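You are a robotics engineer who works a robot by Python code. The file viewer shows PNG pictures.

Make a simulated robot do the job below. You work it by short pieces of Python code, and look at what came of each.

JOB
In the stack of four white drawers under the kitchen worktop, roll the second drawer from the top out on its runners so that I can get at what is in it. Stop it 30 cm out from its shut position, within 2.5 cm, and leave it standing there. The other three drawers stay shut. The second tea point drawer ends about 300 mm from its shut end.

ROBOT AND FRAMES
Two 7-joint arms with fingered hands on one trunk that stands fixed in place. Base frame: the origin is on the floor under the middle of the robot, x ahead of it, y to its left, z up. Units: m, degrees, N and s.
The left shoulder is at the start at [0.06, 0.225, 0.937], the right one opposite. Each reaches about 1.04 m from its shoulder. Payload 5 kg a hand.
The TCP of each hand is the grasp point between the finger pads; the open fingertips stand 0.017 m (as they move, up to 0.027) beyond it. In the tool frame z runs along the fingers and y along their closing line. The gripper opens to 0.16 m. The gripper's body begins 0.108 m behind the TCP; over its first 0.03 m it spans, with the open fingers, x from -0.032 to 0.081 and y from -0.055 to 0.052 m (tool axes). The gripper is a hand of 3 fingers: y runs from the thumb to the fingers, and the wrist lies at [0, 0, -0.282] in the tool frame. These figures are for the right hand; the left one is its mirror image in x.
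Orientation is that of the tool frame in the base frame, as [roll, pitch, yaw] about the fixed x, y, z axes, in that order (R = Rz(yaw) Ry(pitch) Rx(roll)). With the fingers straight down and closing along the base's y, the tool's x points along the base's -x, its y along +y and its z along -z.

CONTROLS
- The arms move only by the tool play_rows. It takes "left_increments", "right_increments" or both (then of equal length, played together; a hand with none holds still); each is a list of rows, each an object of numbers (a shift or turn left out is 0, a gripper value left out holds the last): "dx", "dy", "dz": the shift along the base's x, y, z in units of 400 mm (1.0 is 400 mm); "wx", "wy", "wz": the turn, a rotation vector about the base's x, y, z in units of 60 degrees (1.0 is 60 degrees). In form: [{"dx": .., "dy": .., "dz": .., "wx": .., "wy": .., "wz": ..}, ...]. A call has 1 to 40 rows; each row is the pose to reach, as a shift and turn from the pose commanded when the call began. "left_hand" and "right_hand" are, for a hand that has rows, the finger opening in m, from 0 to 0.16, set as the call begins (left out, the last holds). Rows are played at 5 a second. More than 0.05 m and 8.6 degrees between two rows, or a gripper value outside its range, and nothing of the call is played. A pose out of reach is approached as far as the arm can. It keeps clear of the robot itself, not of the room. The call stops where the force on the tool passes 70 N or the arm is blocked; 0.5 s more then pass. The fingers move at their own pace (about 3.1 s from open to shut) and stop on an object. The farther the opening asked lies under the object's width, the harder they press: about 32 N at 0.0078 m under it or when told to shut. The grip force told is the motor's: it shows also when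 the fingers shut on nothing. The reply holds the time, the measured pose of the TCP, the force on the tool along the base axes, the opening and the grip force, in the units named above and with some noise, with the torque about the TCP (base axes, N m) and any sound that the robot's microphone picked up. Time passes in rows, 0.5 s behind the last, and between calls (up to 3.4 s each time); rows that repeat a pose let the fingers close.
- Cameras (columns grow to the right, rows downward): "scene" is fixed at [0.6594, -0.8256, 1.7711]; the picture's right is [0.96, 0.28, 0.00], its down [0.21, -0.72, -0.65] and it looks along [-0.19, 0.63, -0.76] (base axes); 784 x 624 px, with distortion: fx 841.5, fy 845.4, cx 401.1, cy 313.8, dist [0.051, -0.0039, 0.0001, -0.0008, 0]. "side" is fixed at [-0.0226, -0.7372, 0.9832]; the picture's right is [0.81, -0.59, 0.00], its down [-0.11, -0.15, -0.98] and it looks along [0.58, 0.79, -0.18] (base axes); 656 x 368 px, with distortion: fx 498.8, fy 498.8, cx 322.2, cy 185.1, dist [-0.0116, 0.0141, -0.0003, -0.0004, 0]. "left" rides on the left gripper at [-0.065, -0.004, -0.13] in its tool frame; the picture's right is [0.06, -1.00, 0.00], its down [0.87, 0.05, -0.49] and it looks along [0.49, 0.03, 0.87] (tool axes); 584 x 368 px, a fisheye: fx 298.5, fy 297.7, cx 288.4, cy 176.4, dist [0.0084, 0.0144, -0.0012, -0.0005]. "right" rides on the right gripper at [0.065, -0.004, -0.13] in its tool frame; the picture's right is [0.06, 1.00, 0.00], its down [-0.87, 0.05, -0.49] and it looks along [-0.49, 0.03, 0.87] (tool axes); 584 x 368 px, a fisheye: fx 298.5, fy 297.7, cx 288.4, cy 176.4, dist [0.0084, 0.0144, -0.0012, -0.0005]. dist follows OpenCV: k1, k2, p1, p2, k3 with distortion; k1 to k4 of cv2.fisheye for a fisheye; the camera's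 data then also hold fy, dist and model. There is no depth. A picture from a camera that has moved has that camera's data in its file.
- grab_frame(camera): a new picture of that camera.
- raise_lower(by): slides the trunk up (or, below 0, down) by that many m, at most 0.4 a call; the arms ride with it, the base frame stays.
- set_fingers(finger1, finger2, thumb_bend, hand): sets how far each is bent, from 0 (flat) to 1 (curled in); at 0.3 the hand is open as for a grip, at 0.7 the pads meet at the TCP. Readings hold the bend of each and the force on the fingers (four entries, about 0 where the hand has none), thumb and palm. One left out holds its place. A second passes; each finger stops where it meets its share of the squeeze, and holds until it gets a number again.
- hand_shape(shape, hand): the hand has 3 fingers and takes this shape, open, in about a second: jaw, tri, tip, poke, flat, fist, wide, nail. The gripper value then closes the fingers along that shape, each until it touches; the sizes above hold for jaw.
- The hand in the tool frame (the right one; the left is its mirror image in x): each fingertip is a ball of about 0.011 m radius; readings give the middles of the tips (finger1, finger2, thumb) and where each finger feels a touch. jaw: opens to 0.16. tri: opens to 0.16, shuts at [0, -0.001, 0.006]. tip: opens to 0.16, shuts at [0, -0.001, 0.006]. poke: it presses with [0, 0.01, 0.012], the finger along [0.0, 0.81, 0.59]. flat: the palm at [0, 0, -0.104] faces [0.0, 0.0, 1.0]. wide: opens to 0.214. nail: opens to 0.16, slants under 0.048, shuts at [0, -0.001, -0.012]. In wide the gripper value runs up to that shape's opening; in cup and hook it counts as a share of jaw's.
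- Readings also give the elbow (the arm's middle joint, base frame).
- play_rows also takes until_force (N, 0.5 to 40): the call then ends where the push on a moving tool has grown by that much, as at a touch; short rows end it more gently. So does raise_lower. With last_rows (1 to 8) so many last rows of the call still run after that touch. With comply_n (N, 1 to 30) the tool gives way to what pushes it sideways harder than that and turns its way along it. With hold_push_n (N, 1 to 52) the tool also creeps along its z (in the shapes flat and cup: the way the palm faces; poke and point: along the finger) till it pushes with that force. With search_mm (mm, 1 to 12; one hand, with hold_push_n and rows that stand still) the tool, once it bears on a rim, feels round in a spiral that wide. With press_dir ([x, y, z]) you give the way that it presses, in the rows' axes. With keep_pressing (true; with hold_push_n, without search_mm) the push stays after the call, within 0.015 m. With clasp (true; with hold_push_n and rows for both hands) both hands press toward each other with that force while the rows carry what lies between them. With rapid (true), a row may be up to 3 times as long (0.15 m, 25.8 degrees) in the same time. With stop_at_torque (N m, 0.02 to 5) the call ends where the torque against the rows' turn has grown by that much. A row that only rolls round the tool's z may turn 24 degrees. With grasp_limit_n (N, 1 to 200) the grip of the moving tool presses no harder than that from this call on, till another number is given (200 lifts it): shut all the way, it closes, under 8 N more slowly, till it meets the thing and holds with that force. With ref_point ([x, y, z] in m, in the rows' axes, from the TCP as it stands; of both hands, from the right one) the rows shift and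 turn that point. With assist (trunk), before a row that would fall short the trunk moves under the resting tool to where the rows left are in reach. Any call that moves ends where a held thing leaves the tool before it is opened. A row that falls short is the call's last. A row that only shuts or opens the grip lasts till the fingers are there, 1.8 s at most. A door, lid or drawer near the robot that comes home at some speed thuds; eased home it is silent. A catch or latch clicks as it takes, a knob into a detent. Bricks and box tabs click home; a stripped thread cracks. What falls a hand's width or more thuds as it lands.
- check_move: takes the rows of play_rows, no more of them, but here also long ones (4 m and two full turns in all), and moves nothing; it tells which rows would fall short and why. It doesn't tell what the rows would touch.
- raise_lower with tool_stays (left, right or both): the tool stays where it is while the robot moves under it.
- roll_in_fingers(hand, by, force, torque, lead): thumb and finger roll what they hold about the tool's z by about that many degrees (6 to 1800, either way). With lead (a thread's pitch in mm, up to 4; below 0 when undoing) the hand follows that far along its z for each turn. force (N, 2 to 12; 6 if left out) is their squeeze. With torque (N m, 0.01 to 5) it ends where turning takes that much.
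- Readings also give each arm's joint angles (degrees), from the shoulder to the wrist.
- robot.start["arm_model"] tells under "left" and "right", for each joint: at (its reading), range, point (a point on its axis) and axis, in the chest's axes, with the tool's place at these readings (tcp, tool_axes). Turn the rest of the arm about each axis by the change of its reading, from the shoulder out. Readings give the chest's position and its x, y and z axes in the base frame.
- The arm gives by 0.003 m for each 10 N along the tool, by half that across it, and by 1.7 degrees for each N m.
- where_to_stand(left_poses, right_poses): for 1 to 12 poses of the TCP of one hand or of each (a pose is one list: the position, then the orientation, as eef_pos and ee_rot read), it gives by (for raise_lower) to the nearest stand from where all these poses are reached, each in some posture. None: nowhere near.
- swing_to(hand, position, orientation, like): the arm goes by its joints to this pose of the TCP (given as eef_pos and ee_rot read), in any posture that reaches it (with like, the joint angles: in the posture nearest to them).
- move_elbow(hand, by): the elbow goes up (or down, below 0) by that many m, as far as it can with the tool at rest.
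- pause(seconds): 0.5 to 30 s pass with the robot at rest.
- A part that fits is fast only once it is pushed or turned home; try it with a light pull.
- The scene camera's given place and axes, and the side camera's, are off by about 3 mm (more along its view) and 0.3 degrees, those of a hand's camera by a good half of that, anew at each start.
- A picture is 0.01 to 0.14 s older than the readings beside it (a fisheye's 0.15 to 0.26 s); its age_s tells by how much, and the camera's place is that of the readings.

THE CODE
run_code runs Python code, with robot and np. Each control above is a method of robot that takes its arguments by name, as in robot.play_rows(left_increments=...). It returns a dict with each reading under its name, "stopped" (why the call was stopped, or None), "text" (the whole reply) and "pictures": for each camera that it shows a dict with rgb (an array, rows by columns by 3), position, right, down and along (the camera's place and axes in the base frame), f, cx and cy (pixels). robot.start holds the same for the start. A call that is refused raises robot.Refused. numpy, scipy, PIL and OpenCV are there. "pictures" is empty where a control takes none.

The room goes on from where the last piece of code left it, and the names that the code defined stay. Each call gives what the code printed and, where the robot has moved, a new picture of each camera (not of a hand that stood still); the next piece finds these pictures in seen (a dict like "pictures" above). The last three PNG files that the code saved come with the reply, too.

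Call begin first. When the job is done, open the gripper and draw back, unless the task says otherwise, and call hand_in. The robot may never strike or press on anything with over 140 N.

Request:
begin()

```text
The code runs in /workdir/runs/start0.
clock: 0.0
left_eef_pos: [0.4995, 0.6221, 0.9885]
left_ee_rot: [-180.0, 0.0, -180.0]
left_contact_force: [-0.4, 0.5, 0.8]
left_ft_torque: [0.0, 0.02, -0.04]
left_gripper_width: 0.1599
left_grasp_force: 0.0
left_shape: jaw
left_bend: [0.3, 0.3, 0.3]
left_finger forces: [0.0, 0.1, 0.1, 0.0, 0.0, 0.2]
left_fingertips: [[-0.0147, 0.0916, 0.0064], [0.0153, 0.0915, 0.0062], [-0.0002, -0.0922, 0.0051]]
left_joint angles: [22.4, 18.9, -12.2, 64.6, -45.1, 103.5, 23.8]
left_elbow: [0.2091, 0.4175, 1.26]
right_eef_pos: [0.6108, -0.2427, 0.8412]
right_ee_rot: [-179.9, 0.0, 180.0]
right_contact_force: [0.4, -0.1, 0.1]
right_ft_torque: [0.02, 0.02, 0.02]
right_gripper_width: 0.16
right_grasp_force: 0.2
right_shape: jaw
right_bend: [0.3, 0.3, 0.3]
right_finger forces: [0.0, 0.0, 0.0, 0.0, 0.1, 0.1]
right_fingertips: [[0.0147, 0.0902, 0.007], [-0.015, 0.0903, 0.0074], [-0.0001, -0.092, 0.0058]]
right_joint angles: [4.7, 29.8, 13.5, 92.1, -51.1, 76.3, -90.0]
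right_elbow: [0.292, -0.3468, 1.243]
trunk travel left (down, up): [-0.325, 0.265]
chest position: [0.0004, -0.0, 0.9366]
chest axes: [[1.0, 0.0, -0.0001], [0.0, 1.0, -0.0001], [0.0001, 0.0001, 1.0]]
at 0 s; pictures: scene, right, left, side
```

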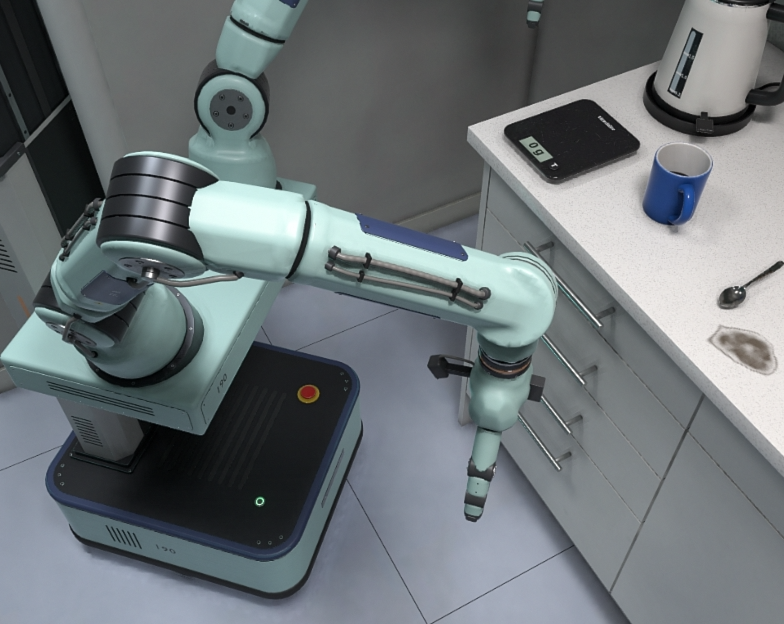

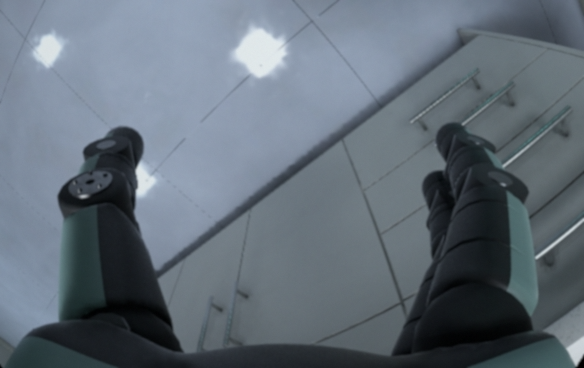

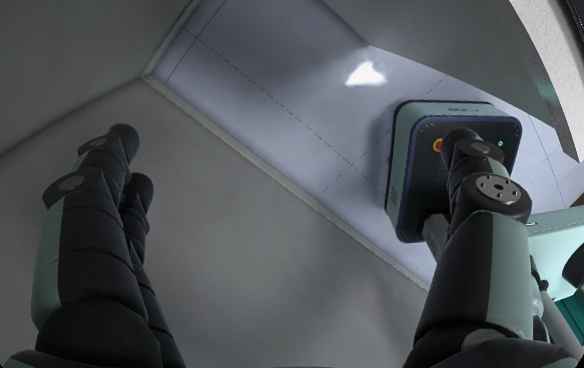

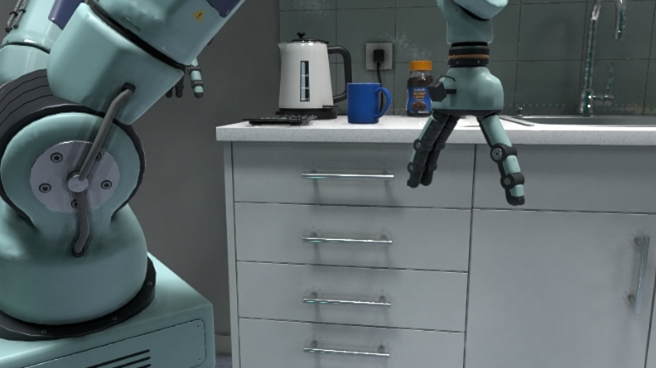

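```python
import cv2, json
from PIL import Image
print(robot.start.keys())
P0=robot.start['pictures']
for k,v in P0.items():
    print(k,{a:(b if a!='rgb' else b.shape) for a,b in v.items()})
print(robot.start['arm_model'])
def crop(img,box,s,name,grid=None):
    x0,y0,x1,y1=box
    im=cv2.resize(img[y0:y1,x0:x1],None,fx=s,fy=s,interpolation=cv2.INTER_CUBIC)
    if grid:
        for x in range((x0//grid+1)*grid,x1,grid):
            X=int((x-x0+0.5)*s); cv2.line(im,(X,0),(X,8),(255,255,0),1); cv2.putText(im,str(x),(X-12,20),0,0.4,(255,255,0),1)
        for y in range((y0//grid+1)*grid,y1,grid):
            Y=int((y-y0+0.5)*s); cv2.line(im,(0,Y),(8,Y),(255,255,0),1); cv2.putText(im,str(y),(10,Y+4),0,0.4,(255,255,0),1)
    Image.fromarray(im).save(name)
crop(P0['side']['rgb'],(210,110,490,368),4,'a.png',20)
crop(P0['scene']['rgb'],(450,200,720,500),4,'b.png',20)
crop(P0['right']['rgb'],(330,10,584,300),4,'c.png',20)
```

```text
dict_keys(['stopped', 'text', 'clock', 'left_eef_pos', 'left_ee_rot', 'left_contact_force', 'left_ft_torque', 'left_gripper_width', 'left_grasp_force', 'left_shape', 'left_bend', 'left_finger forces', 'left_fingertips', 'left_joint angles', 'left_elbow', 'right_eef_pos', 'right_ee_rot', 'right_contact_force', 'right_ft_torque', 'right_gripper_width', 'right_grasp_force', 'right_shape', 'right_bend', 'right_finger forces', 'right_fingertips', 'right_joint angles', 'right_elbow', 'trunk travel left (down, up)', 'chest position', 'chest axes', 'pictures', 'arm_model'])
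scene {'position': array([ 0.6594, -0.8256,  1.7711]), 'right': array([0.9591, 0.2829, 0.    ]), 'down': array([ 0.2139, -0.725 , -0.6547]), 'along': array([-0.1852,  0.628 , -0.7559]), 'f': 841.5, 'cx': 401.1, 'cy': 313.8, 'fy': 845.4, 'dist': array([ 0.051 , -0.0039,  0.0001, -0.0008,  0.    ]), 'model': 'radial', 'age_s': 0.029, 'rgb': (624, 784, 3)}
right {'position': array([ 0.5443, -0.2465,  0.9712]), 'right': array([-6.080e-02,  9.982e-01, -8.000e-04]), 'down': array([0.8686, 0.0533, 0.4926]), 'along': array([ 0.4918,  0.0294, -0.8703]), 'f': 298.5, 'cx': 288.4, 'cy': 176.4, 'fy': 297.7, 'dist': array([ 0.0084,  0.0144, -0.0012, -0.0005]), 'model': 'fisheye', 'age_s': 0.183, 'rgb': (368, 584, 3)}
left {'position': array([0.5648, 0.6183, 1.118 ]), 'right': array([-6.270e-02, -9.981e-01, -8.000e-04]), 'down': array([-0.8692,  0.0542,  0.4914]), 'along': array([-0.4904,  0.0316, -0.8709]), 'f': 298.5, 'cx': 288.4, 'cy': 176.4, 'fy': 297.7, 'dist': array([ 0.0084,  0.0144, -0.0012, -0.0005]), 'model': 'fisheye', 'age_s': 0.232, 'rgb': (368, 584, 3)}
side {'position': array([-0.0226, -0.7372,  0.9832]), 'right': array([ 0.8084, -0.5886,  0.    ]), 'down': array([-0.1086, -0.1491, -0.9828]), 'along': array([ 0.5785,  0.7945, -0.1844]), 'f': 498.8, 'cx': 322.2, 'cy': 185.1, 'fy': 498.8, 'dist': array([-0.0116,  0.0141, -0.0003, -0.0004,  0.    ]), 'model': 'radial', 'age_s': 0.04, 'rgb': (368, 656, 3)}
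{'left': {'at': [22.36, 18.86, -12.22, 64.63, -45.12, 103.51, 23.76], 'range': [[-129.0, 129.0], [-84.0, 118.0], [-147.0, 147.0], [2.0, 147.0], [-164.0, 164.0], [-164.0, 164.0], [-172.0, 172.0]], 'point': [[0.0599, 0.1662, -0.1603], [0.0599, 0.2247, 0.0001], [0.0959, 0.2778, 0.1021], [0.2101, 0.4173, 0.3214], [0.3013, 0.4888, 0.3508], [0.5003, 0.6222, 0.3328], [0.5003, 0.6222, 0.2628]], 'axis': [[-0.0001, 0.3428, 0.9394], [-0.3804, 0.8688, -0.3171], [-0.2989, -0.4399, -0.8469], [-0.557, 0.801, -0.2195], [-0.8282, -0.5554, 0.0748], [-0.7926, 0.3487, 0.5001], [-0.0001, -0.0002, 1.0]], 'slides': [False, False, False, False, False, False, False], 'tcp': [0.5004, 0.6223, 0.0511], 'tool_axes': [[-1.0, 0.0, -0.0001], [0.0, 1.0, 0.0002], [0.0001, 0.0002, -1.0]]}, 'right': {'at': [4.66, 29.84, 13.46, 92.05, -51.09, 76.35, -89.95], 'range': [[-129.0, 129.0], [-84.0, 118.0], [-147.0, 147.0], [2.0, 147.0], [-164.0, 164.0], [-164.0, 164.0], [-172.0, 172.0]], 'point': [[0.0599, -0.1663, -0.1604], [0.0599, -0.2249, 0.0001], [0.1197, -0.2653, 0.0966], [0.2925, -0.3472, 0.3063], [0.4082, -0.3223, 0.2886], [0.6103, -0.2427, 0.186], [0.6104, -0.2427, 0.116]], 'axis': [[0.0001, 0.343, -0.9394], [0.0812, 0.9362, 0.3419], [0.4959, -0.3355, 0.801], [-0.1222, 0.8862, 0.4468], [0.8414, 0.3313, -0.4269], [-0.0003, 0.8659, -0.5003], [0.0003, -0.0001, -1.0]], 'slides': [False, False, False, False, False, False, False], 'tcp': [0.6104, -0.2428, -0.0957], 'tool_axes': [[-1.0, 0.0003, -0.0003], [0.0003, 1.0, -0.0001], [0.0003, -0.0001, -1.0]]}}
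at 0 s; pictures: a.png, b.png, c.png
```

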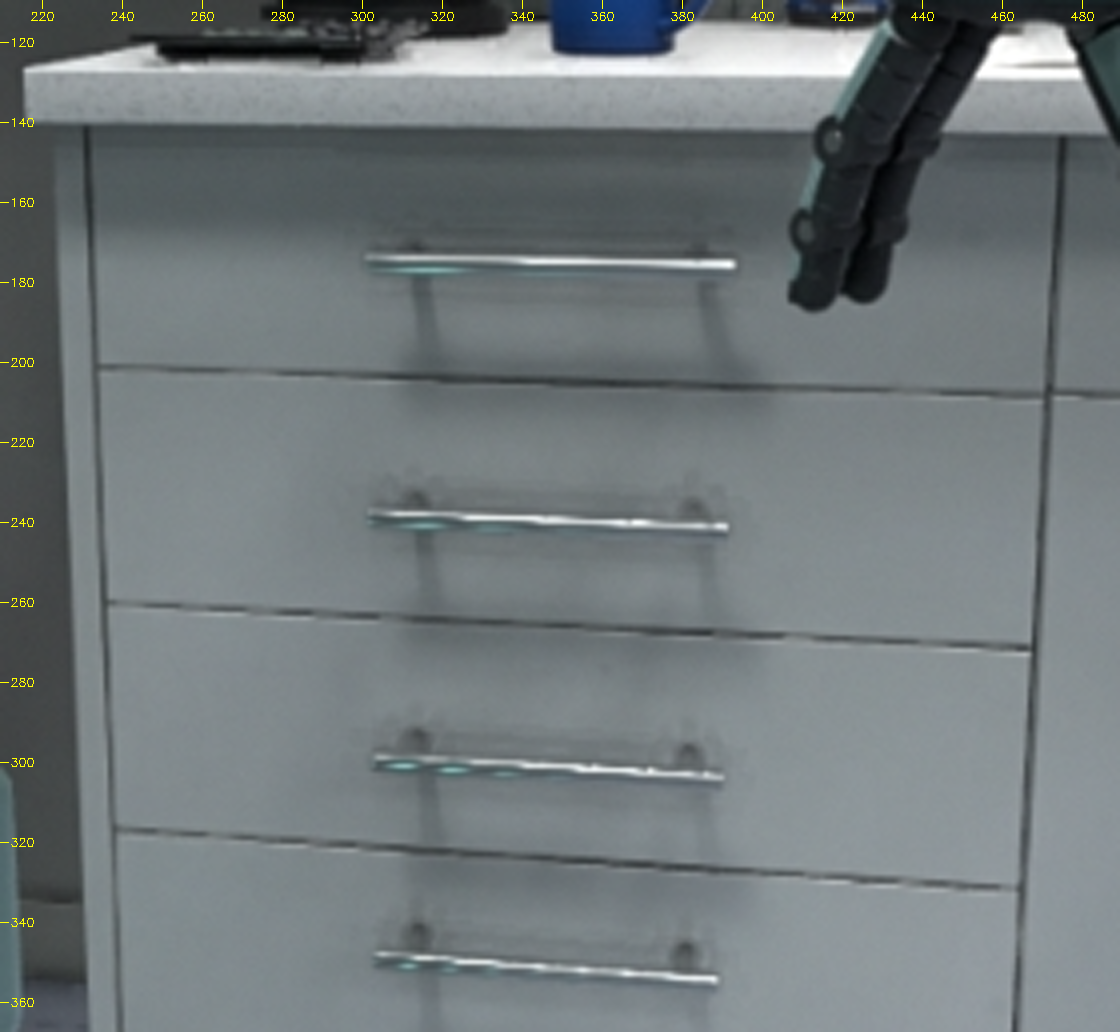

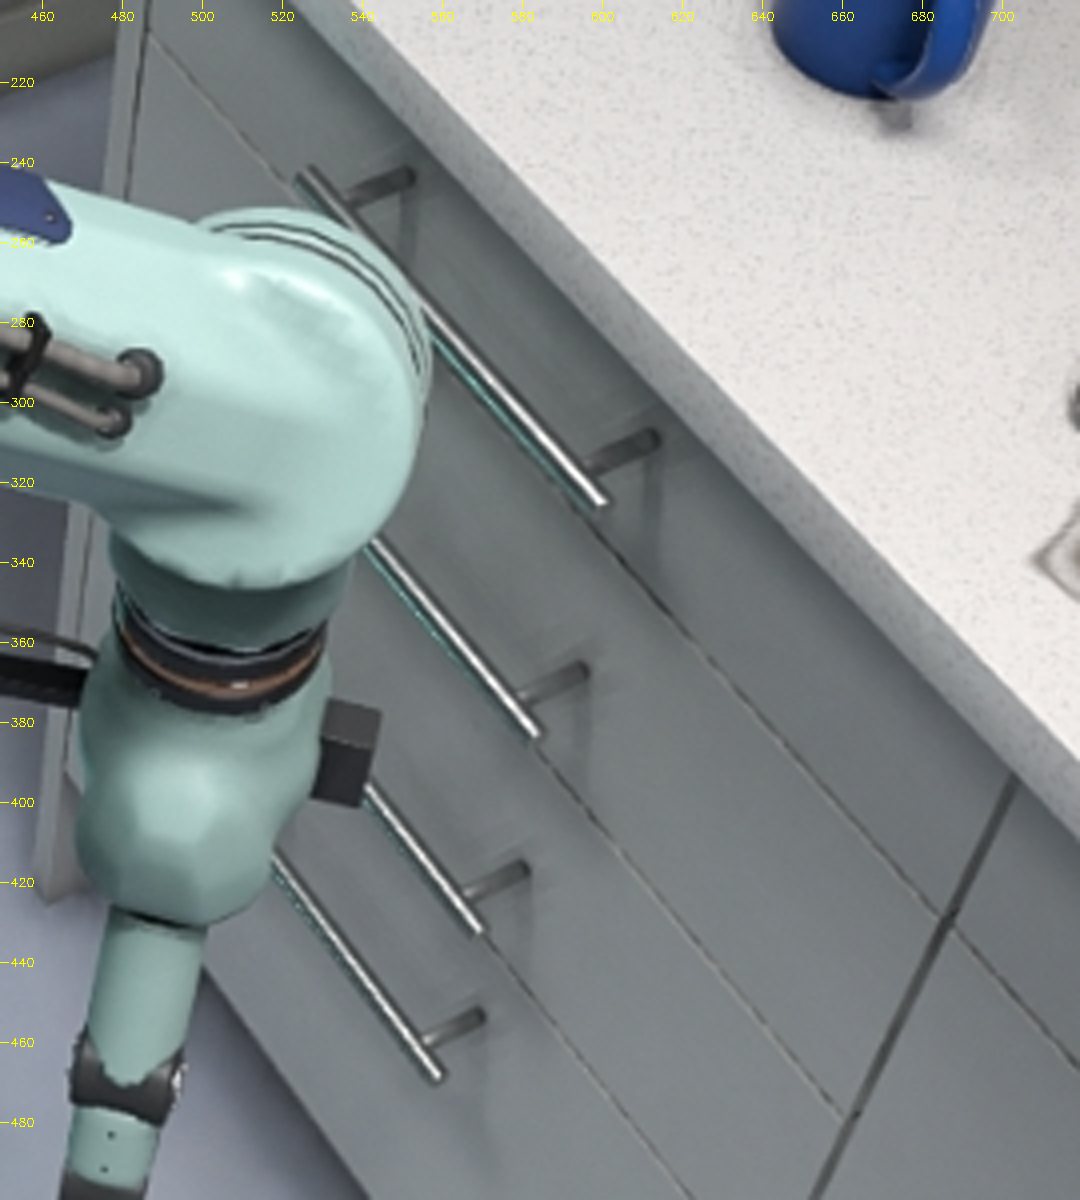

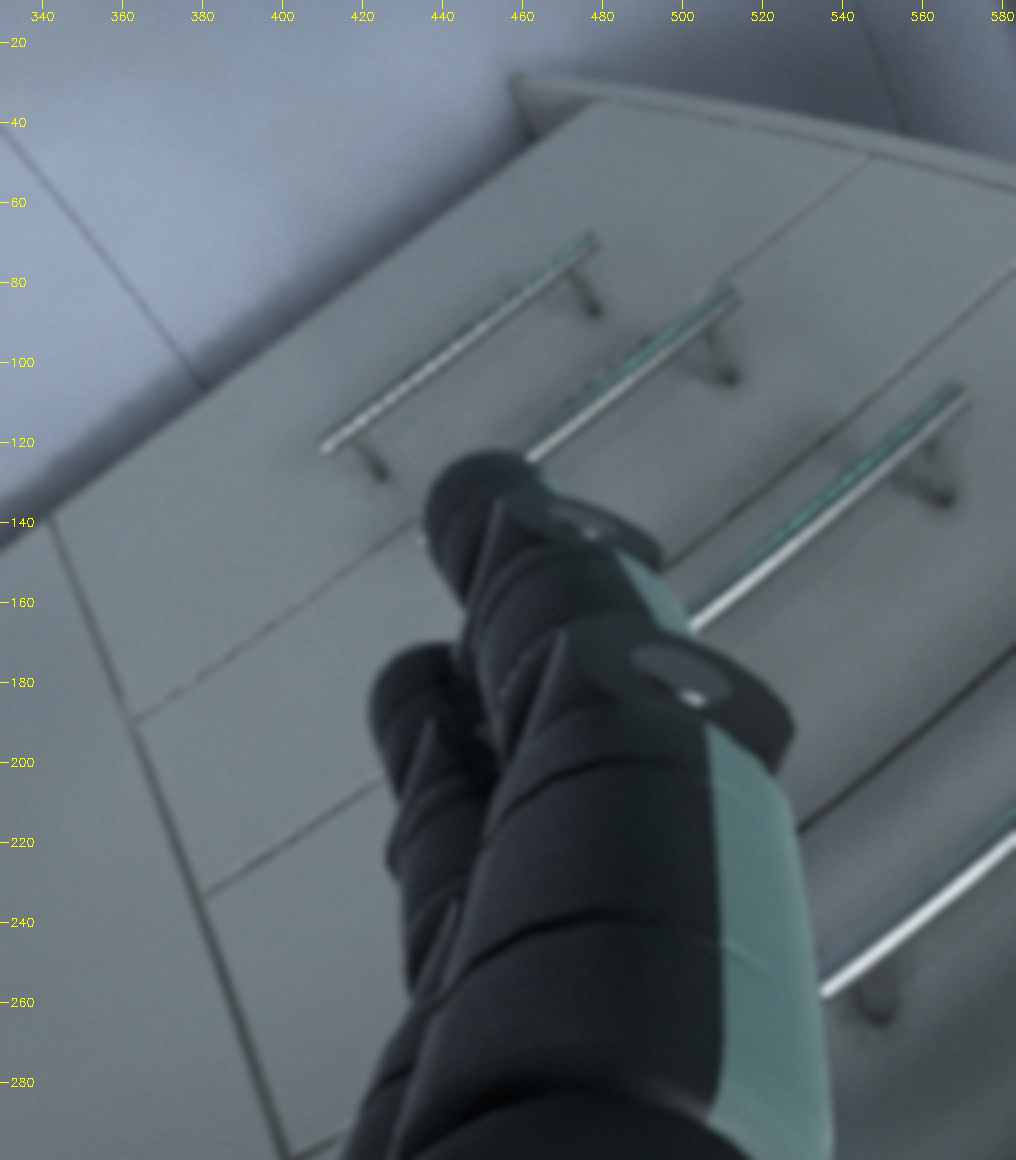

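```python
np.set_printoptions(precision=4,suppress=True)
def Kof(c): return np.array([[c['f'],0,c['cx']],[0,c.get('fy',c['f']),c['cy']],[0,0,1.]])
def Rof(c): return np.stack([c['right'],c['down'],c['along']],1)
def ray(c,uv):
    p=np.array(uv,float).reshape(1,1,2)
    if c['model']=='fisheye': n=cv2.fisheye.undistortPoints(p,Kof(c),np.array(c['dist'],float))[0,0]
    else: n=cv2.undistortPoints(p,Kof(c),np.array(c['dist'],float))[0,0]
    d=Rof(c)@np.array([n[0],n[1],1]); return np.array(c['position']),d/np.linalg.norm(d)
def proj(c,X):
    X=np.atleast_2d(X).astype(float); Y=(X-c['position'])@Rof(c)
    if c['model']=='fisheye': return cv2.fisheye.projectPoints(Y.reshape(-1,1,3),np.zeros(3),np.zeros(3),Kof(c),np.array(c['dist'],float))[0][:,0]
    return cv2.projectPoints(Y,np.zeros(3),np.zeros(3),Kof(c),np.array(c['dist'],float))[0][:,0]
def tri(obs):
    A=np.zeros((3,3));b=np.zeros(3);rs=[ray(c,uv) for c,uv in obs]
    for o,d in rs:
        M=np.eye(3)-np.outer(d,d);A+=M;b+=M@o
    X=np.linalg.solve(A,b)
    return X,np.array([np.linalg.norm(np.cross(X-o,d)) for o,d in rs])
S,C,Rr=P0['side'],P0['scene'],P0['right']
def s(x,y): return (S,(210+x/4-.375,110+y/4-.375))
def c(x,y): return (C,(450+x/4-.375,200+y/4-.375))
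def r(x,y): return (Rr,(330+x/4-.375,10+y/4-.375))
pts={'h1L':[s(366,262),c(303,172)],'h1R':[s(736,265),c(601,503),r(823,990)],
'h2L':[s(369,518),r(961,391)],'h2R':[s(729,528),c(536,737)],
'h3L':[s(374,762),r(735,293)],'h3R':[s(723,777),c(479,932)],
'h4L':[s(375,959),r(595,239)],'h4R':[s(717,981),c(439,1078),r(322,449)],
'p2R':[s(694,510),c(584,671)],'p3R':[s(689,755),c(524,868)],'p4R':[s(686,954),c(480,1016),r(382,476)],
'p2L':[s(416,501),r(944,497)],'p3L':[s(417,740),r(731,376)],'p4L':[s(419,934),r(594,312)],
'g12R':[s(1048,396),c(947,924),r(286,1159)],'g23R':[s(1033,650),c(850,1122),r(204,897)],'g34R':[s(1022,887),r(134,724)],
'g12L':[s(97,367),c(147,29)],'g34L':[s(115,829),r(877,152)]}
T={}
for k,v in pts.items():
    T[k],e=tri(v);print(k,T[k],e)
```

```text
h1L [0.5782 0.1753 0.8045] [0.0059 0.0059]
h1R [0.7182 0.0274 0.8084] [0.0051 0.0077 0.0026]
h2L [0.5803 0.1709 0.6553] [0.0015 0.0015]
h2R [0.7172 0.0281 0.6629] [0.0065 0.0065]
h3L [0.5818 0.1716 0.5078] [0.0024 0.0024]
h3R [0.716  0.0274 0.5185] [0.0076 0.0076]
h4L [0.5815 0.1717 0.3831] [0.0023 0.0023]
h4R [0.7172 0.0265 0.3945] [0.0067 0.0095 0.0037]
p2R [0.7311 0.07   0.6602] [0.0058 0.0058]
p3R [0.7302 0.0704 0.5129] [0.0075 0.0075]
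p4R [0.7309 0.0687 0.3886] [0.0077 0.0097 0.0029]
p2L [0.622  0.1837 0.6549] [0.0013 0.0013]
p3L [0.6214 0.1842 0.507 ] [0.0022 0.0022]
p4L [0.6227 0.1845 0.3804] [0.0021 0.0021]
g12R [ 0.8658 -0.068   0.7334] [0.0037 0.0065 0.0028]
g23R [ 0.8654 -0.0656  0.5881] [0.0061 0.0069 0.0009]
g34R [ 0.8718 -0.067   0.4388] [0.0017 0.0017]
g12L [0.4856 0.325  0.7301] [0.0057 0.0057]
g34L [0.4867 0.3198 0.437 ] [0.0038 0.0038]
at 0 s; pictures: none, as the robot has not moved
```

```python
from scipy.spatial.transform import Rotation as Rot
th=np.radians(44.0)
n_in=np.array([np.cos(th),np.sin(th),0]); t_r=np.array([np.sin(th),-np.cos(th),0]); up=np.array([0,0,1.])
H=np.array([0.649,0.099,0.658])
def toolR(pitch,ysign):
    p=np.radians(pitch); z=n_in*np.cos(p)-up*np.sin(p); y=ysign*(up*np.cos(p)+n_in*np.sin(p)); x=np.cross(y,z)
    return np.stack([x,y,z],1)
def eul(R): return Rot.from_matrix(R).as_euler('xyz',degrees=True)
for pitch in (0,15,30):
  for ys in (1,-1):
    R=toolR(pitch,ys)
    poses=[list(map(float,list(H-n_in*d)+list(eul(R)))) for d in (0,0.1,0.2,0.3,0.38)]
    try:
        o=robot.where_to_stand(right_poses=poses); print(pitch,ys,eul(R),o['text'])
    except Exception as e: print(pitch,ys,e)
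crop(P0['scene']['rgb'],(0,150,400,624),2,'a.png',20)
crop(P0['side']['rgb'],(0,200,260,368),4,'b.png',20)
crop(P0['left']['rgb'],(370,60,584,368),4,'c.png',20)
```

```text
0 1 [ 90.   0. 134.] by: 0.0
0 -1 [-90.   0. -46.] by: 0.0
15 1 [105.   0. 134.] by: 0.1
15 -1 [-105.    0.  -46.] by: 0.1
30 1 [120.   0. 134.] by: 0.1
30 -1 [-120.    0.  -46.] by: 0.1
at 0 s; pictures: scene, side, a.png, b.png, c.png
```

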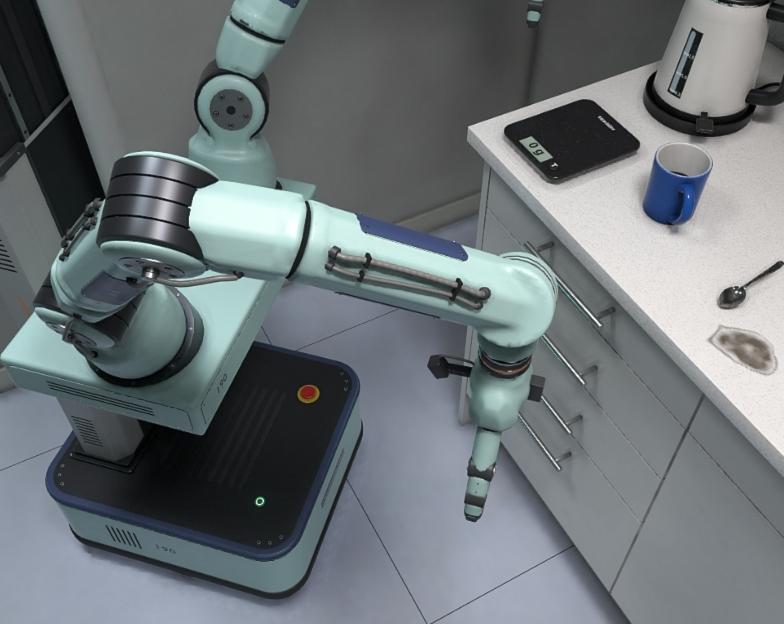

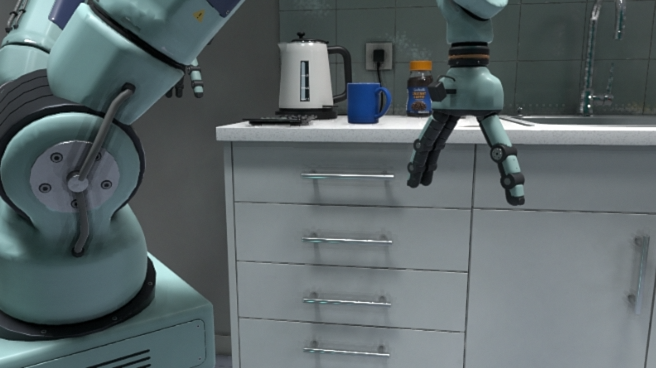

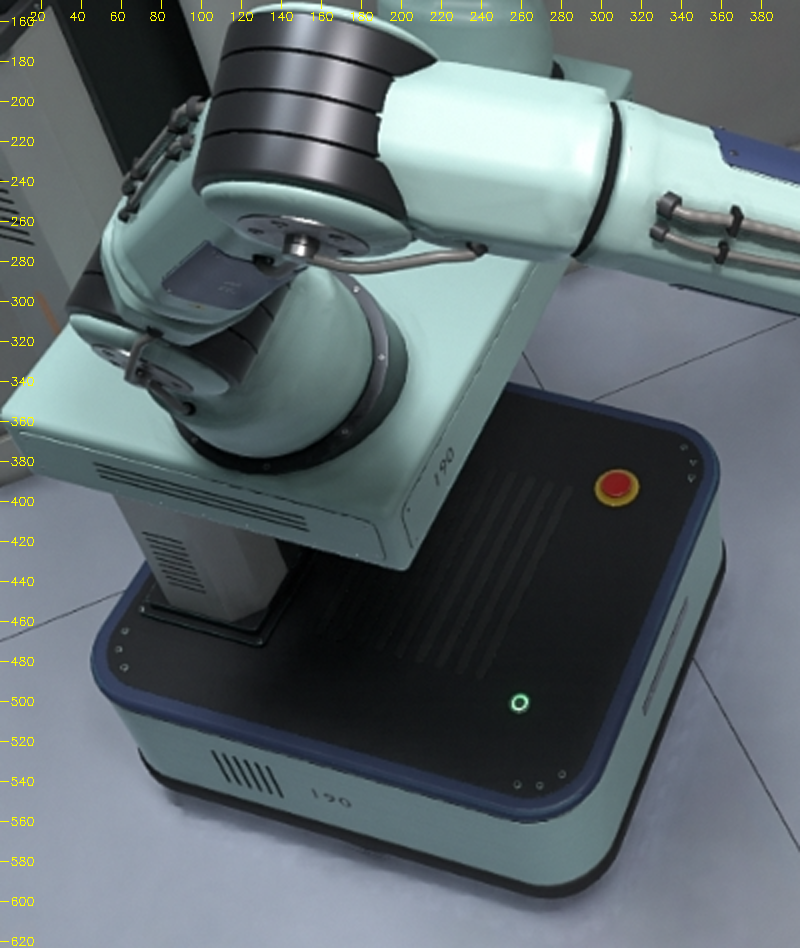

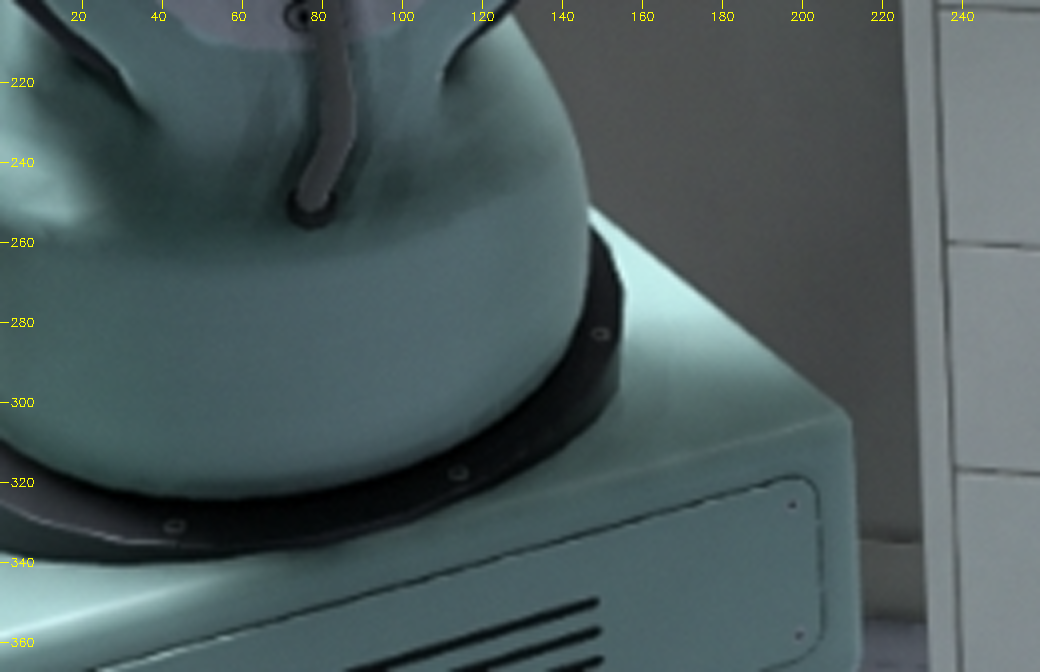

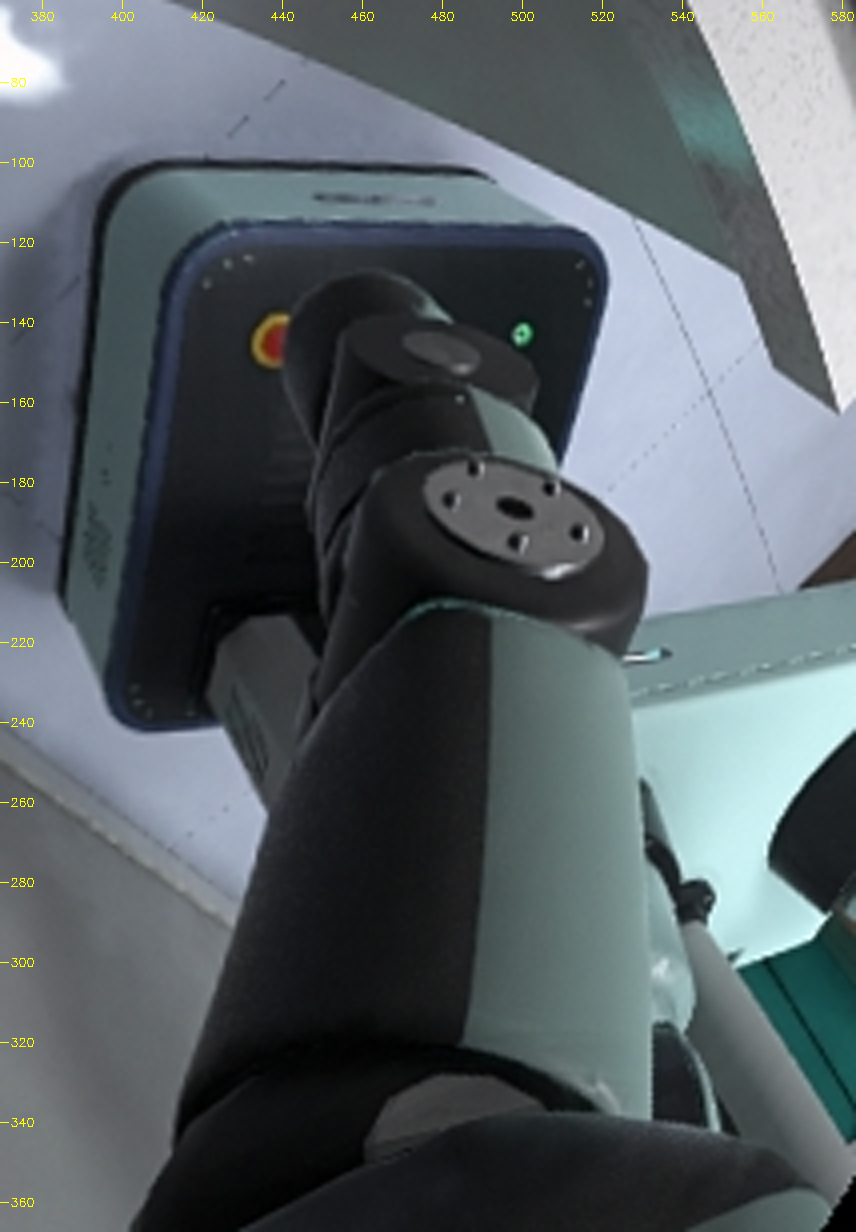

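```python
L0=P0['left']
print('plate corner',tri([(S,(212,304)),(C,(196,405))]))
print('base',tri([(C,(259.5,501)),(L0,(500,142.5))]))
from scipy.optimize import least_squares
AM=robot.start['arm_model']['right']
def fk(q,chest_z=0.9366):
    q0=np.array(AM['at']);R=np.eye(3);p=np.zeros(3);pts=[]
    for i in range(7):
        a=np.array(AM['axis'][i]);a/=np.linalg.norm(a);o=np.array(AM['point'][i])
        pts.append(R@o+p)
        Ri=Rot.from_rotvec(a*np.radians(q[i]-q0[i])).as_matrix()
        p=R@(o-Ri@o)+p;R=R@Ri
    off=np.array([0.0004,0,chest_z])
    return R@np.array(AM['tcp'])+p+off,R@np.array(AM['tool_axes']).T,np.array(pts)+off
rg=np.array(AM['range'])
def ik(p,R,q0,cz):
    def f(q):
        a,b,_=fk(q,cz);return np.r_[(a-p)*1000,Rot.from_matrix(b@R.T).as_rotvec()*300,(q-q0)*0.02]
    o=least_squares(f,np.clip(q0,rg[:,0]+1,rg[:,1]-1),bounds=(rg[:,0],rg[:,1]));return o.x,np.abs(o.fun[:6]).max()
from scipy.spatial.transform import Slerp
p0=np.array(robot.start['right_eef_pos']);R0=Rot.from_euler('xyz',robot.start['right_ee_rot'],degrees=True).as_matrix()
np.set_printoptions(precision=3,suppress=True,linewidth=200)
for cz in (0.9366,1.09):
 for pitch in (0,15):
  for ys in (1,-1):
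    R=toolR(pitch,ys);q=np.array(AM['at']);pp=H-n_in*0.15
    sl=Slerp([0,1],Rot.from_matrix([R0,R]))
    for u in np.linspace(0,1,10):
        q,e=ik(p0+(pp-p0)*u,sl(u).as_matrix(),q,cz)
    print(cz,pitch,ys,'turn',np.degrees(Rot.from_matrix(R@R0.T).magnitude()))
    for d in (0.15,0,0.1,0.2,0.3,0.38):
        q,e=ik(H-n_in*d,R,q,cz)
        if d in(0,0.3,0.38):print('  ',d,q.round(0),round(e,1),'elbow',fk(q,cz)[2][3],'wrist',fk(q,cz)[2][5])
```

```text
plate corner (array([ 0.1803, -0.2402,  0.7553]), array([0.0074, 0.0074]))
base (array([ 0.1723, -0.1279,  0.2733]), array([0.0094, 0.0094]))
0.9366 0 1 turn 98.86748396316075
   0 [ 51. 109.  56. 111. -35. -35. -75.] 0.0 elbow [ 0.318 -0.426  0.7  ] wrist [ 0.446 -0.097  0.658]
   0.3 [ 92.  88.  36. 140. -82. -30. -45.] 0.0 elbow [ 0.072 -0.598  0.783] wrist [ 0.231 -0.305  0.658]
   0.38 [ 95.  76.  27. 141. -99. -43. -24.] 0.0 elbow [ 0.043 -0.621  0.862] wrist [ 0.173 -0.361  0.658]
0.9366 0 -1 turn 147.89361791871622
   0 [ -80.  118.  -52.  111. -164.   90.   27.] 84.9 elbow [0.149 0.16  0.854] wrist [0.384 0.001 0.64 ]
   0.3 [ -87.  118.  -22.  147. -164.  128.   21.] 109.2 elbow [0.091 0.167 0.845] wrist [ 0.159 -0.138  0.675]
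   0.38 [ -82.  118.  -14.  147. -164.  140.   11.] 126.6 elbow [0.116 0.163 0.842] wrist [ 0.12  -0.143  0.662]
0.9366 15 1 turn 86.26135871980017
   0 [ 33.  85.  44. 117.  -8. -51. -60.] 0.0 elbow [ 0.413 -0.411  0.878] wrist [ 0.453 -0.09   0.731]
   0.3 [ 66.  67.  24. 147. -48. -55. -45.] 4.8 elbow [ 0.232 -0.59   0.933] wrist [ 0.244 -0.303  0.722]
   0.38 [ 65.  59.   6. 147. -67. -65. -27.] 8.9 elbow [ 0.217 -0.593  0.986] wrist [ 0.188 -0.366  0.715]
0.9366 15 -1 turn 143.85799866709874
   0 [  55.  118.   75.  114. -164.   41. -167.] 24.0 elbow [ 0.292 -0.406  0.66 ] wrist [ 0.479 -0.114  0.737]
   0.3 [ 104.  100.   54.  147. -158.   24. -172.] 4.8 elbow [-0.006 -0.557  0.717] wrist [ 0.243 -0.303  0.722]
   0.38 [ 113.   84.   49.  147. -148.    1. -171.] 8.9 elbow [-0.067 -0.59   0.82 ] wrist [ 0.188 -0.366  0.714]
1.09 0 1 turn 98.86748396316075
   0 [ 47. 115.  42.  89. -70. -41. -36.] 0.0 elbow [ 0.319 -0.384  0.824] wrist [ 0.446 -0.097  0.658]
   0.3 [ 76.  94.  17. 115. -89. -57. -23.] 0.0 elbow [ 0.166 -0.562  0.895] wrist [ 0.231 -0.305  0.658]
   0.38 [ 81.  89.  11. 116. -96. -64. -15.] 0.0 elbow [ 0.128 -0.588  0.928] wrist [ 0.173 -0.361  0.658]
1.09 0 -1 turn 147.89361791871622
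   0 [ -69.  118.  -41.   98. -164.   87.   10.] 104.7 elbow [0.205 0.14  0.995] wrist [0.378 0.025 0.706]
   0.3 [ -82.  118.  -18.  137. -164.  118.   12.] 127.7 elbow [0.119 0.163 0.996] wrist [ 0.156 -0.108  0.769]
   0.38 [ -83.  118.  -11.  144. -164.  125.   11.] 132.7 elbow [0.111 0.164 0.995] wrist [ 0.111 -0.131  0.797]
1.09 15 1 turn 86.26135871980017
   0 [ 33.  99.  33.  99. -31. -49. -45.] 0.0 elbow [ 0.402 -0.375  0.937] wrist [ 0.453 -0.09   0.731]
   0.3 [ 62.  84.  11. 127. -58. -61. -38.] 0.0 elbow [ 0.255 -0.558  0.973] wrist [ 0.237 -0.298  0.731]
   0.38 [ 68.  79.   3. 129. -70. -65. -31.] 0.0 elbow [ 0.213 -0.587  0.998] wrist [ 0.18  -0.354  0.731]
1.09 15 -1 turn 143.85799866709874
   0 [  56.  118.   61.   97. -164.   17. -156.] 35.7 elbow [ 0.281 -0.407  0.805] wrist [ 0.491 -0.126  0.75 ]
   0.3 [ 106.  106.   40.  127. -163.    5. -171.] 0.0 elbow [-0.017 -0.525  0.832] wrist [ 0.237 -0.298  0.731]
   0.38 [ 112.   96.   36.  129. -161.   -8. -168.] 0.0 elbow [-0.064 -0.555  0.894] wrist [ 0.18  -0.354  0.731]
at 0 s; pictures: none, as the robot has not moved
```

```python
def show(o,h='right'):
    print('t',o.get('clock'),'stopped',o['stopped'])
    for k in ('eef_pos','ee_rot','contact_force','ft_torque','gripper_width','grasp_force','finger forces','joint angles','elbow'):
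        print('  ',k,o.get(h+'_'+k))
    print('   chest',o.get('chest position'))
    ex=[l for l in o['text'].split('\n') if not l.startswith(('left_','right_','chest','clock','trunk'))]
    print('  ',ex)
def pose(o): return np.array(o['right_eef_pos']),Rot.from_euler('xyz',o['right_ee_rot'],degrees=True).as_matrix()
def rows_to(dp,dR=None,step=0.02,astep=4,hold=0):
    rv=np.zeros(3) if dR is None else np.degrees(Rot.from_matrix(dR).as_rotvec())
    N=int(max(1,np.ceil(np.linalg.norm(dp)/step),np.ceil(np.linalg.norm(rv)/astep)))
    us=list(np.arange(1,N+1)/N)+[1]*hold
    return [dict(zip(('dx','dy','dz','wx','wy','wz'),map(float,np.r_[np.array(dp)*u/0.4,rv*u/60]))) for u in us]
o=robot.raise_lower(by=0.13,tool_stays='left');show(o);print(o['left_eef_pos'],o['left_elbow'],o['left_contact_force'])
p,R=pose(o);Rg=toolR(8,1)
rows=rows_to(H-n_in*0.15-p,Rg@R.T,0.015,3.5,1);print(len(rows))
print(robot.check_move(right_increments=rows)['text'])
```

```text
t 2.7 stopped None
   eef_pos [0.6106, -0.2415, 0.9705]
   ee_rot [-179.9, 0.0, 180.0]
   contact_force [-0.1, -0.1, -0.2]
   ft_torque [-0.01, 0.01, 0.0]
   gripper_width 0.16
   grasp_force 0.0
   finger forces [0.0, 0.0, 0.0, 0.0, 0.0, 0.1]
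   joint angles [4.6, 29.9, 13.5, 92.1, -51.1, 76.3, -89.9]
   elbow [0.2953, -0.3456, 1.3723]
   chest [0.0012, 0.0003, 1.0665]
   []
[0.5008, 0.6228, 0.9866] [0.2208, 0.431, 1.3734] [0.2, -0.5, 0.2]
28
every row is in reach
right fingertips at the last pose, as now bent (base frame): [[0.544, 0.018, 0.747], [0.565, -0.004, 0.747], [0.535, -0.012, 0.567]]
at 3 s; pictures: scene, right, side
```

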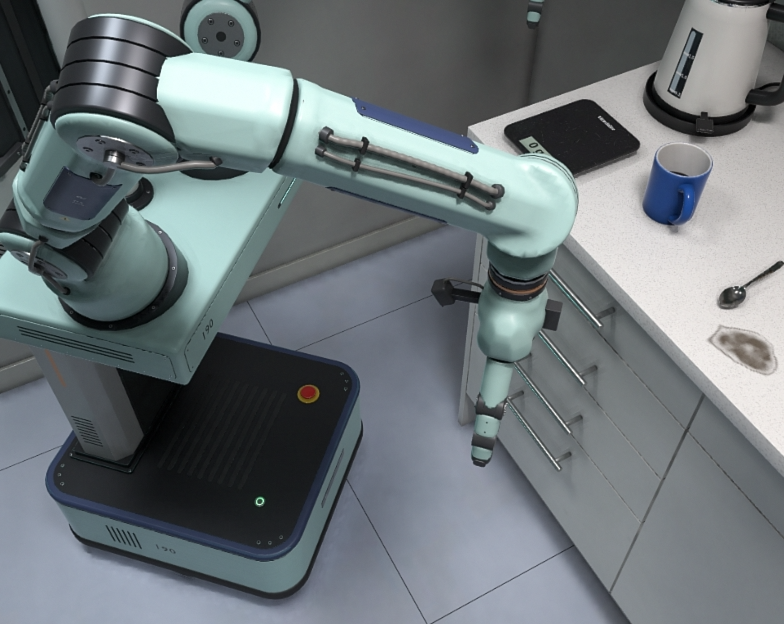

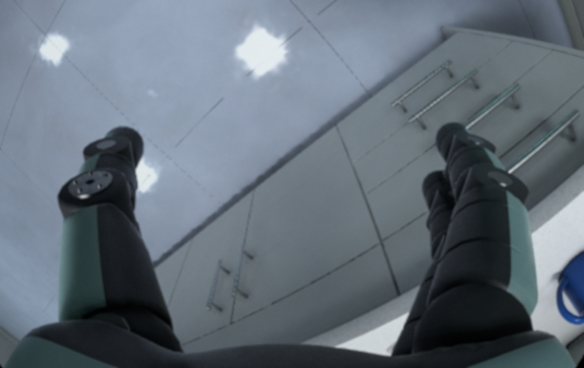

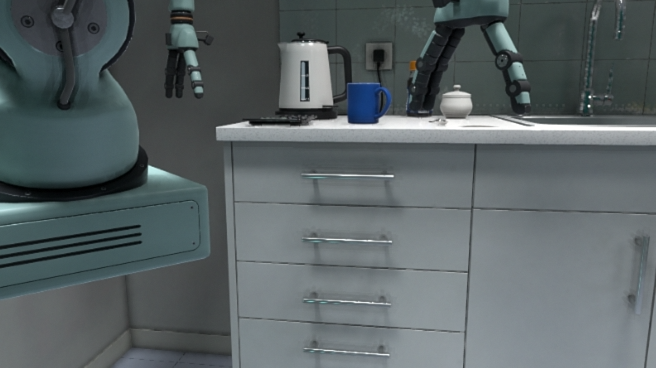

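```python
P1=dict(seen)
o=robot.play_rows(right_increments=rows,right_hand=0.08);show(o)
```

```text
t 8.7 stopped None
   eef_pos [0.5403, -0.0079, 0.6588]
   ee_rot [97.9, 0.0, 133.9]
   contact_force [-0.2, -0.5, -0.1]
   ft_torque [0.01, 0.0, -0.03]
   gripper_width 0.0799
   grasp_force 0.1
   finger forces [0.1, 0.0, 0.1, 0.1, 0.0, 0.1]
   joint angles [71.1, 105.5, 38.4, 116.9, -56.1, -31.2, -64.9]
   elbow [0.2067, -0.5095, 0.8164]
   chest [0.001, 0.0001, 1.0663]
   ["right joints allow a turn about the tool's z of: [290.0, -280.0]"]
at 9 s; pictures: scene, right, side
```

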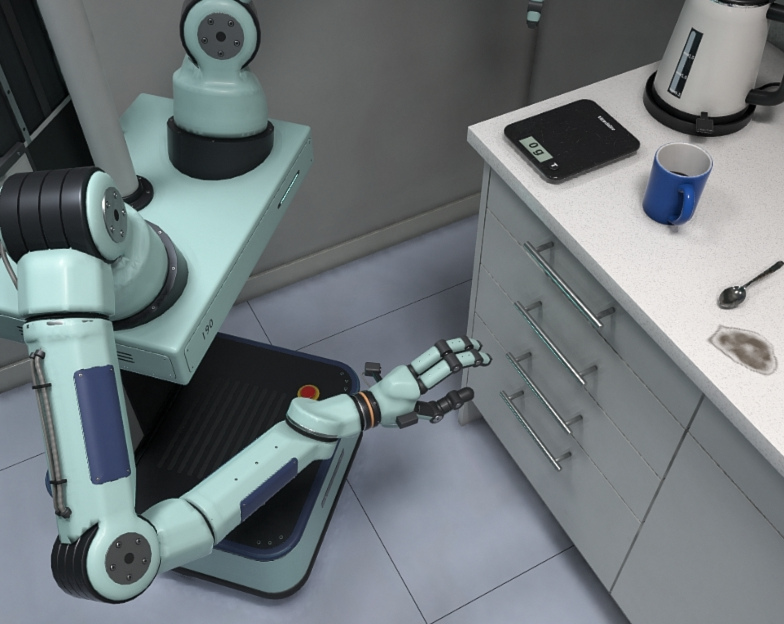

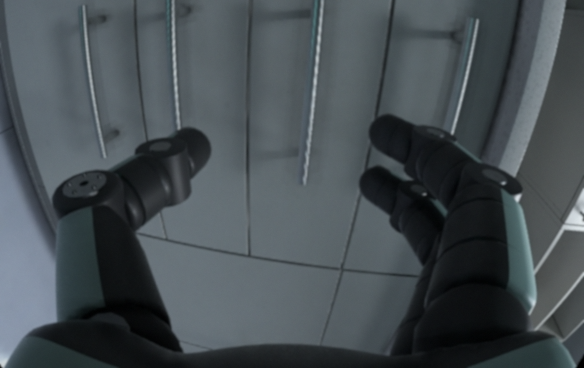

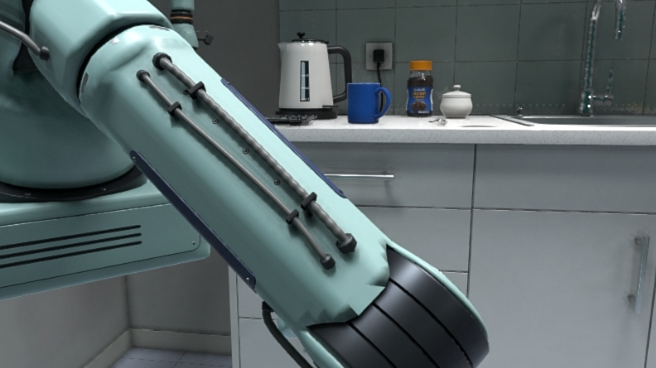

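```python
P2=dict(seen)
crop(P2['right']['rgb'],(230,0,500,290),4,'a.png',20)
crop(P2['scene']['rgb'],(450,200,720,500),4,'b.png',20)
crop(P2['right']['rgb'],(50,0,280,290),4,'c.png',20)
for k in T: print(k,proj(P2['right'],T[k]))
```

```text
h1L [[473.114  11.307]]
h1R [[431.725 197.351]]
h2L [[315.655 -12.141]]
h2R [[305.953 181.227]]
h3L [[166.873  -9.254]]
h3R [[183.212 166.22 ]]
h4L [[79.35   4.816]]
h4R [[104.094 157.014]]
p2R [[308.086 149.518]]
p3R [[191.393 136.712]]
p4R [[114.976 131.581]]
p2L [[315.724  10.787]]
p3L [[182.619   8.708]]
p4L [[99.265 18.659]]
g12R [[342.732 270.037]]
g23R [[249.986 255.824]]
g34R [[166.138 240.394]]
g12L [[ 401.068 -147.883]]
g34L [[ 137.958 -131.789]]
at 9 s; pictures: a.png, b.png, c.png
```

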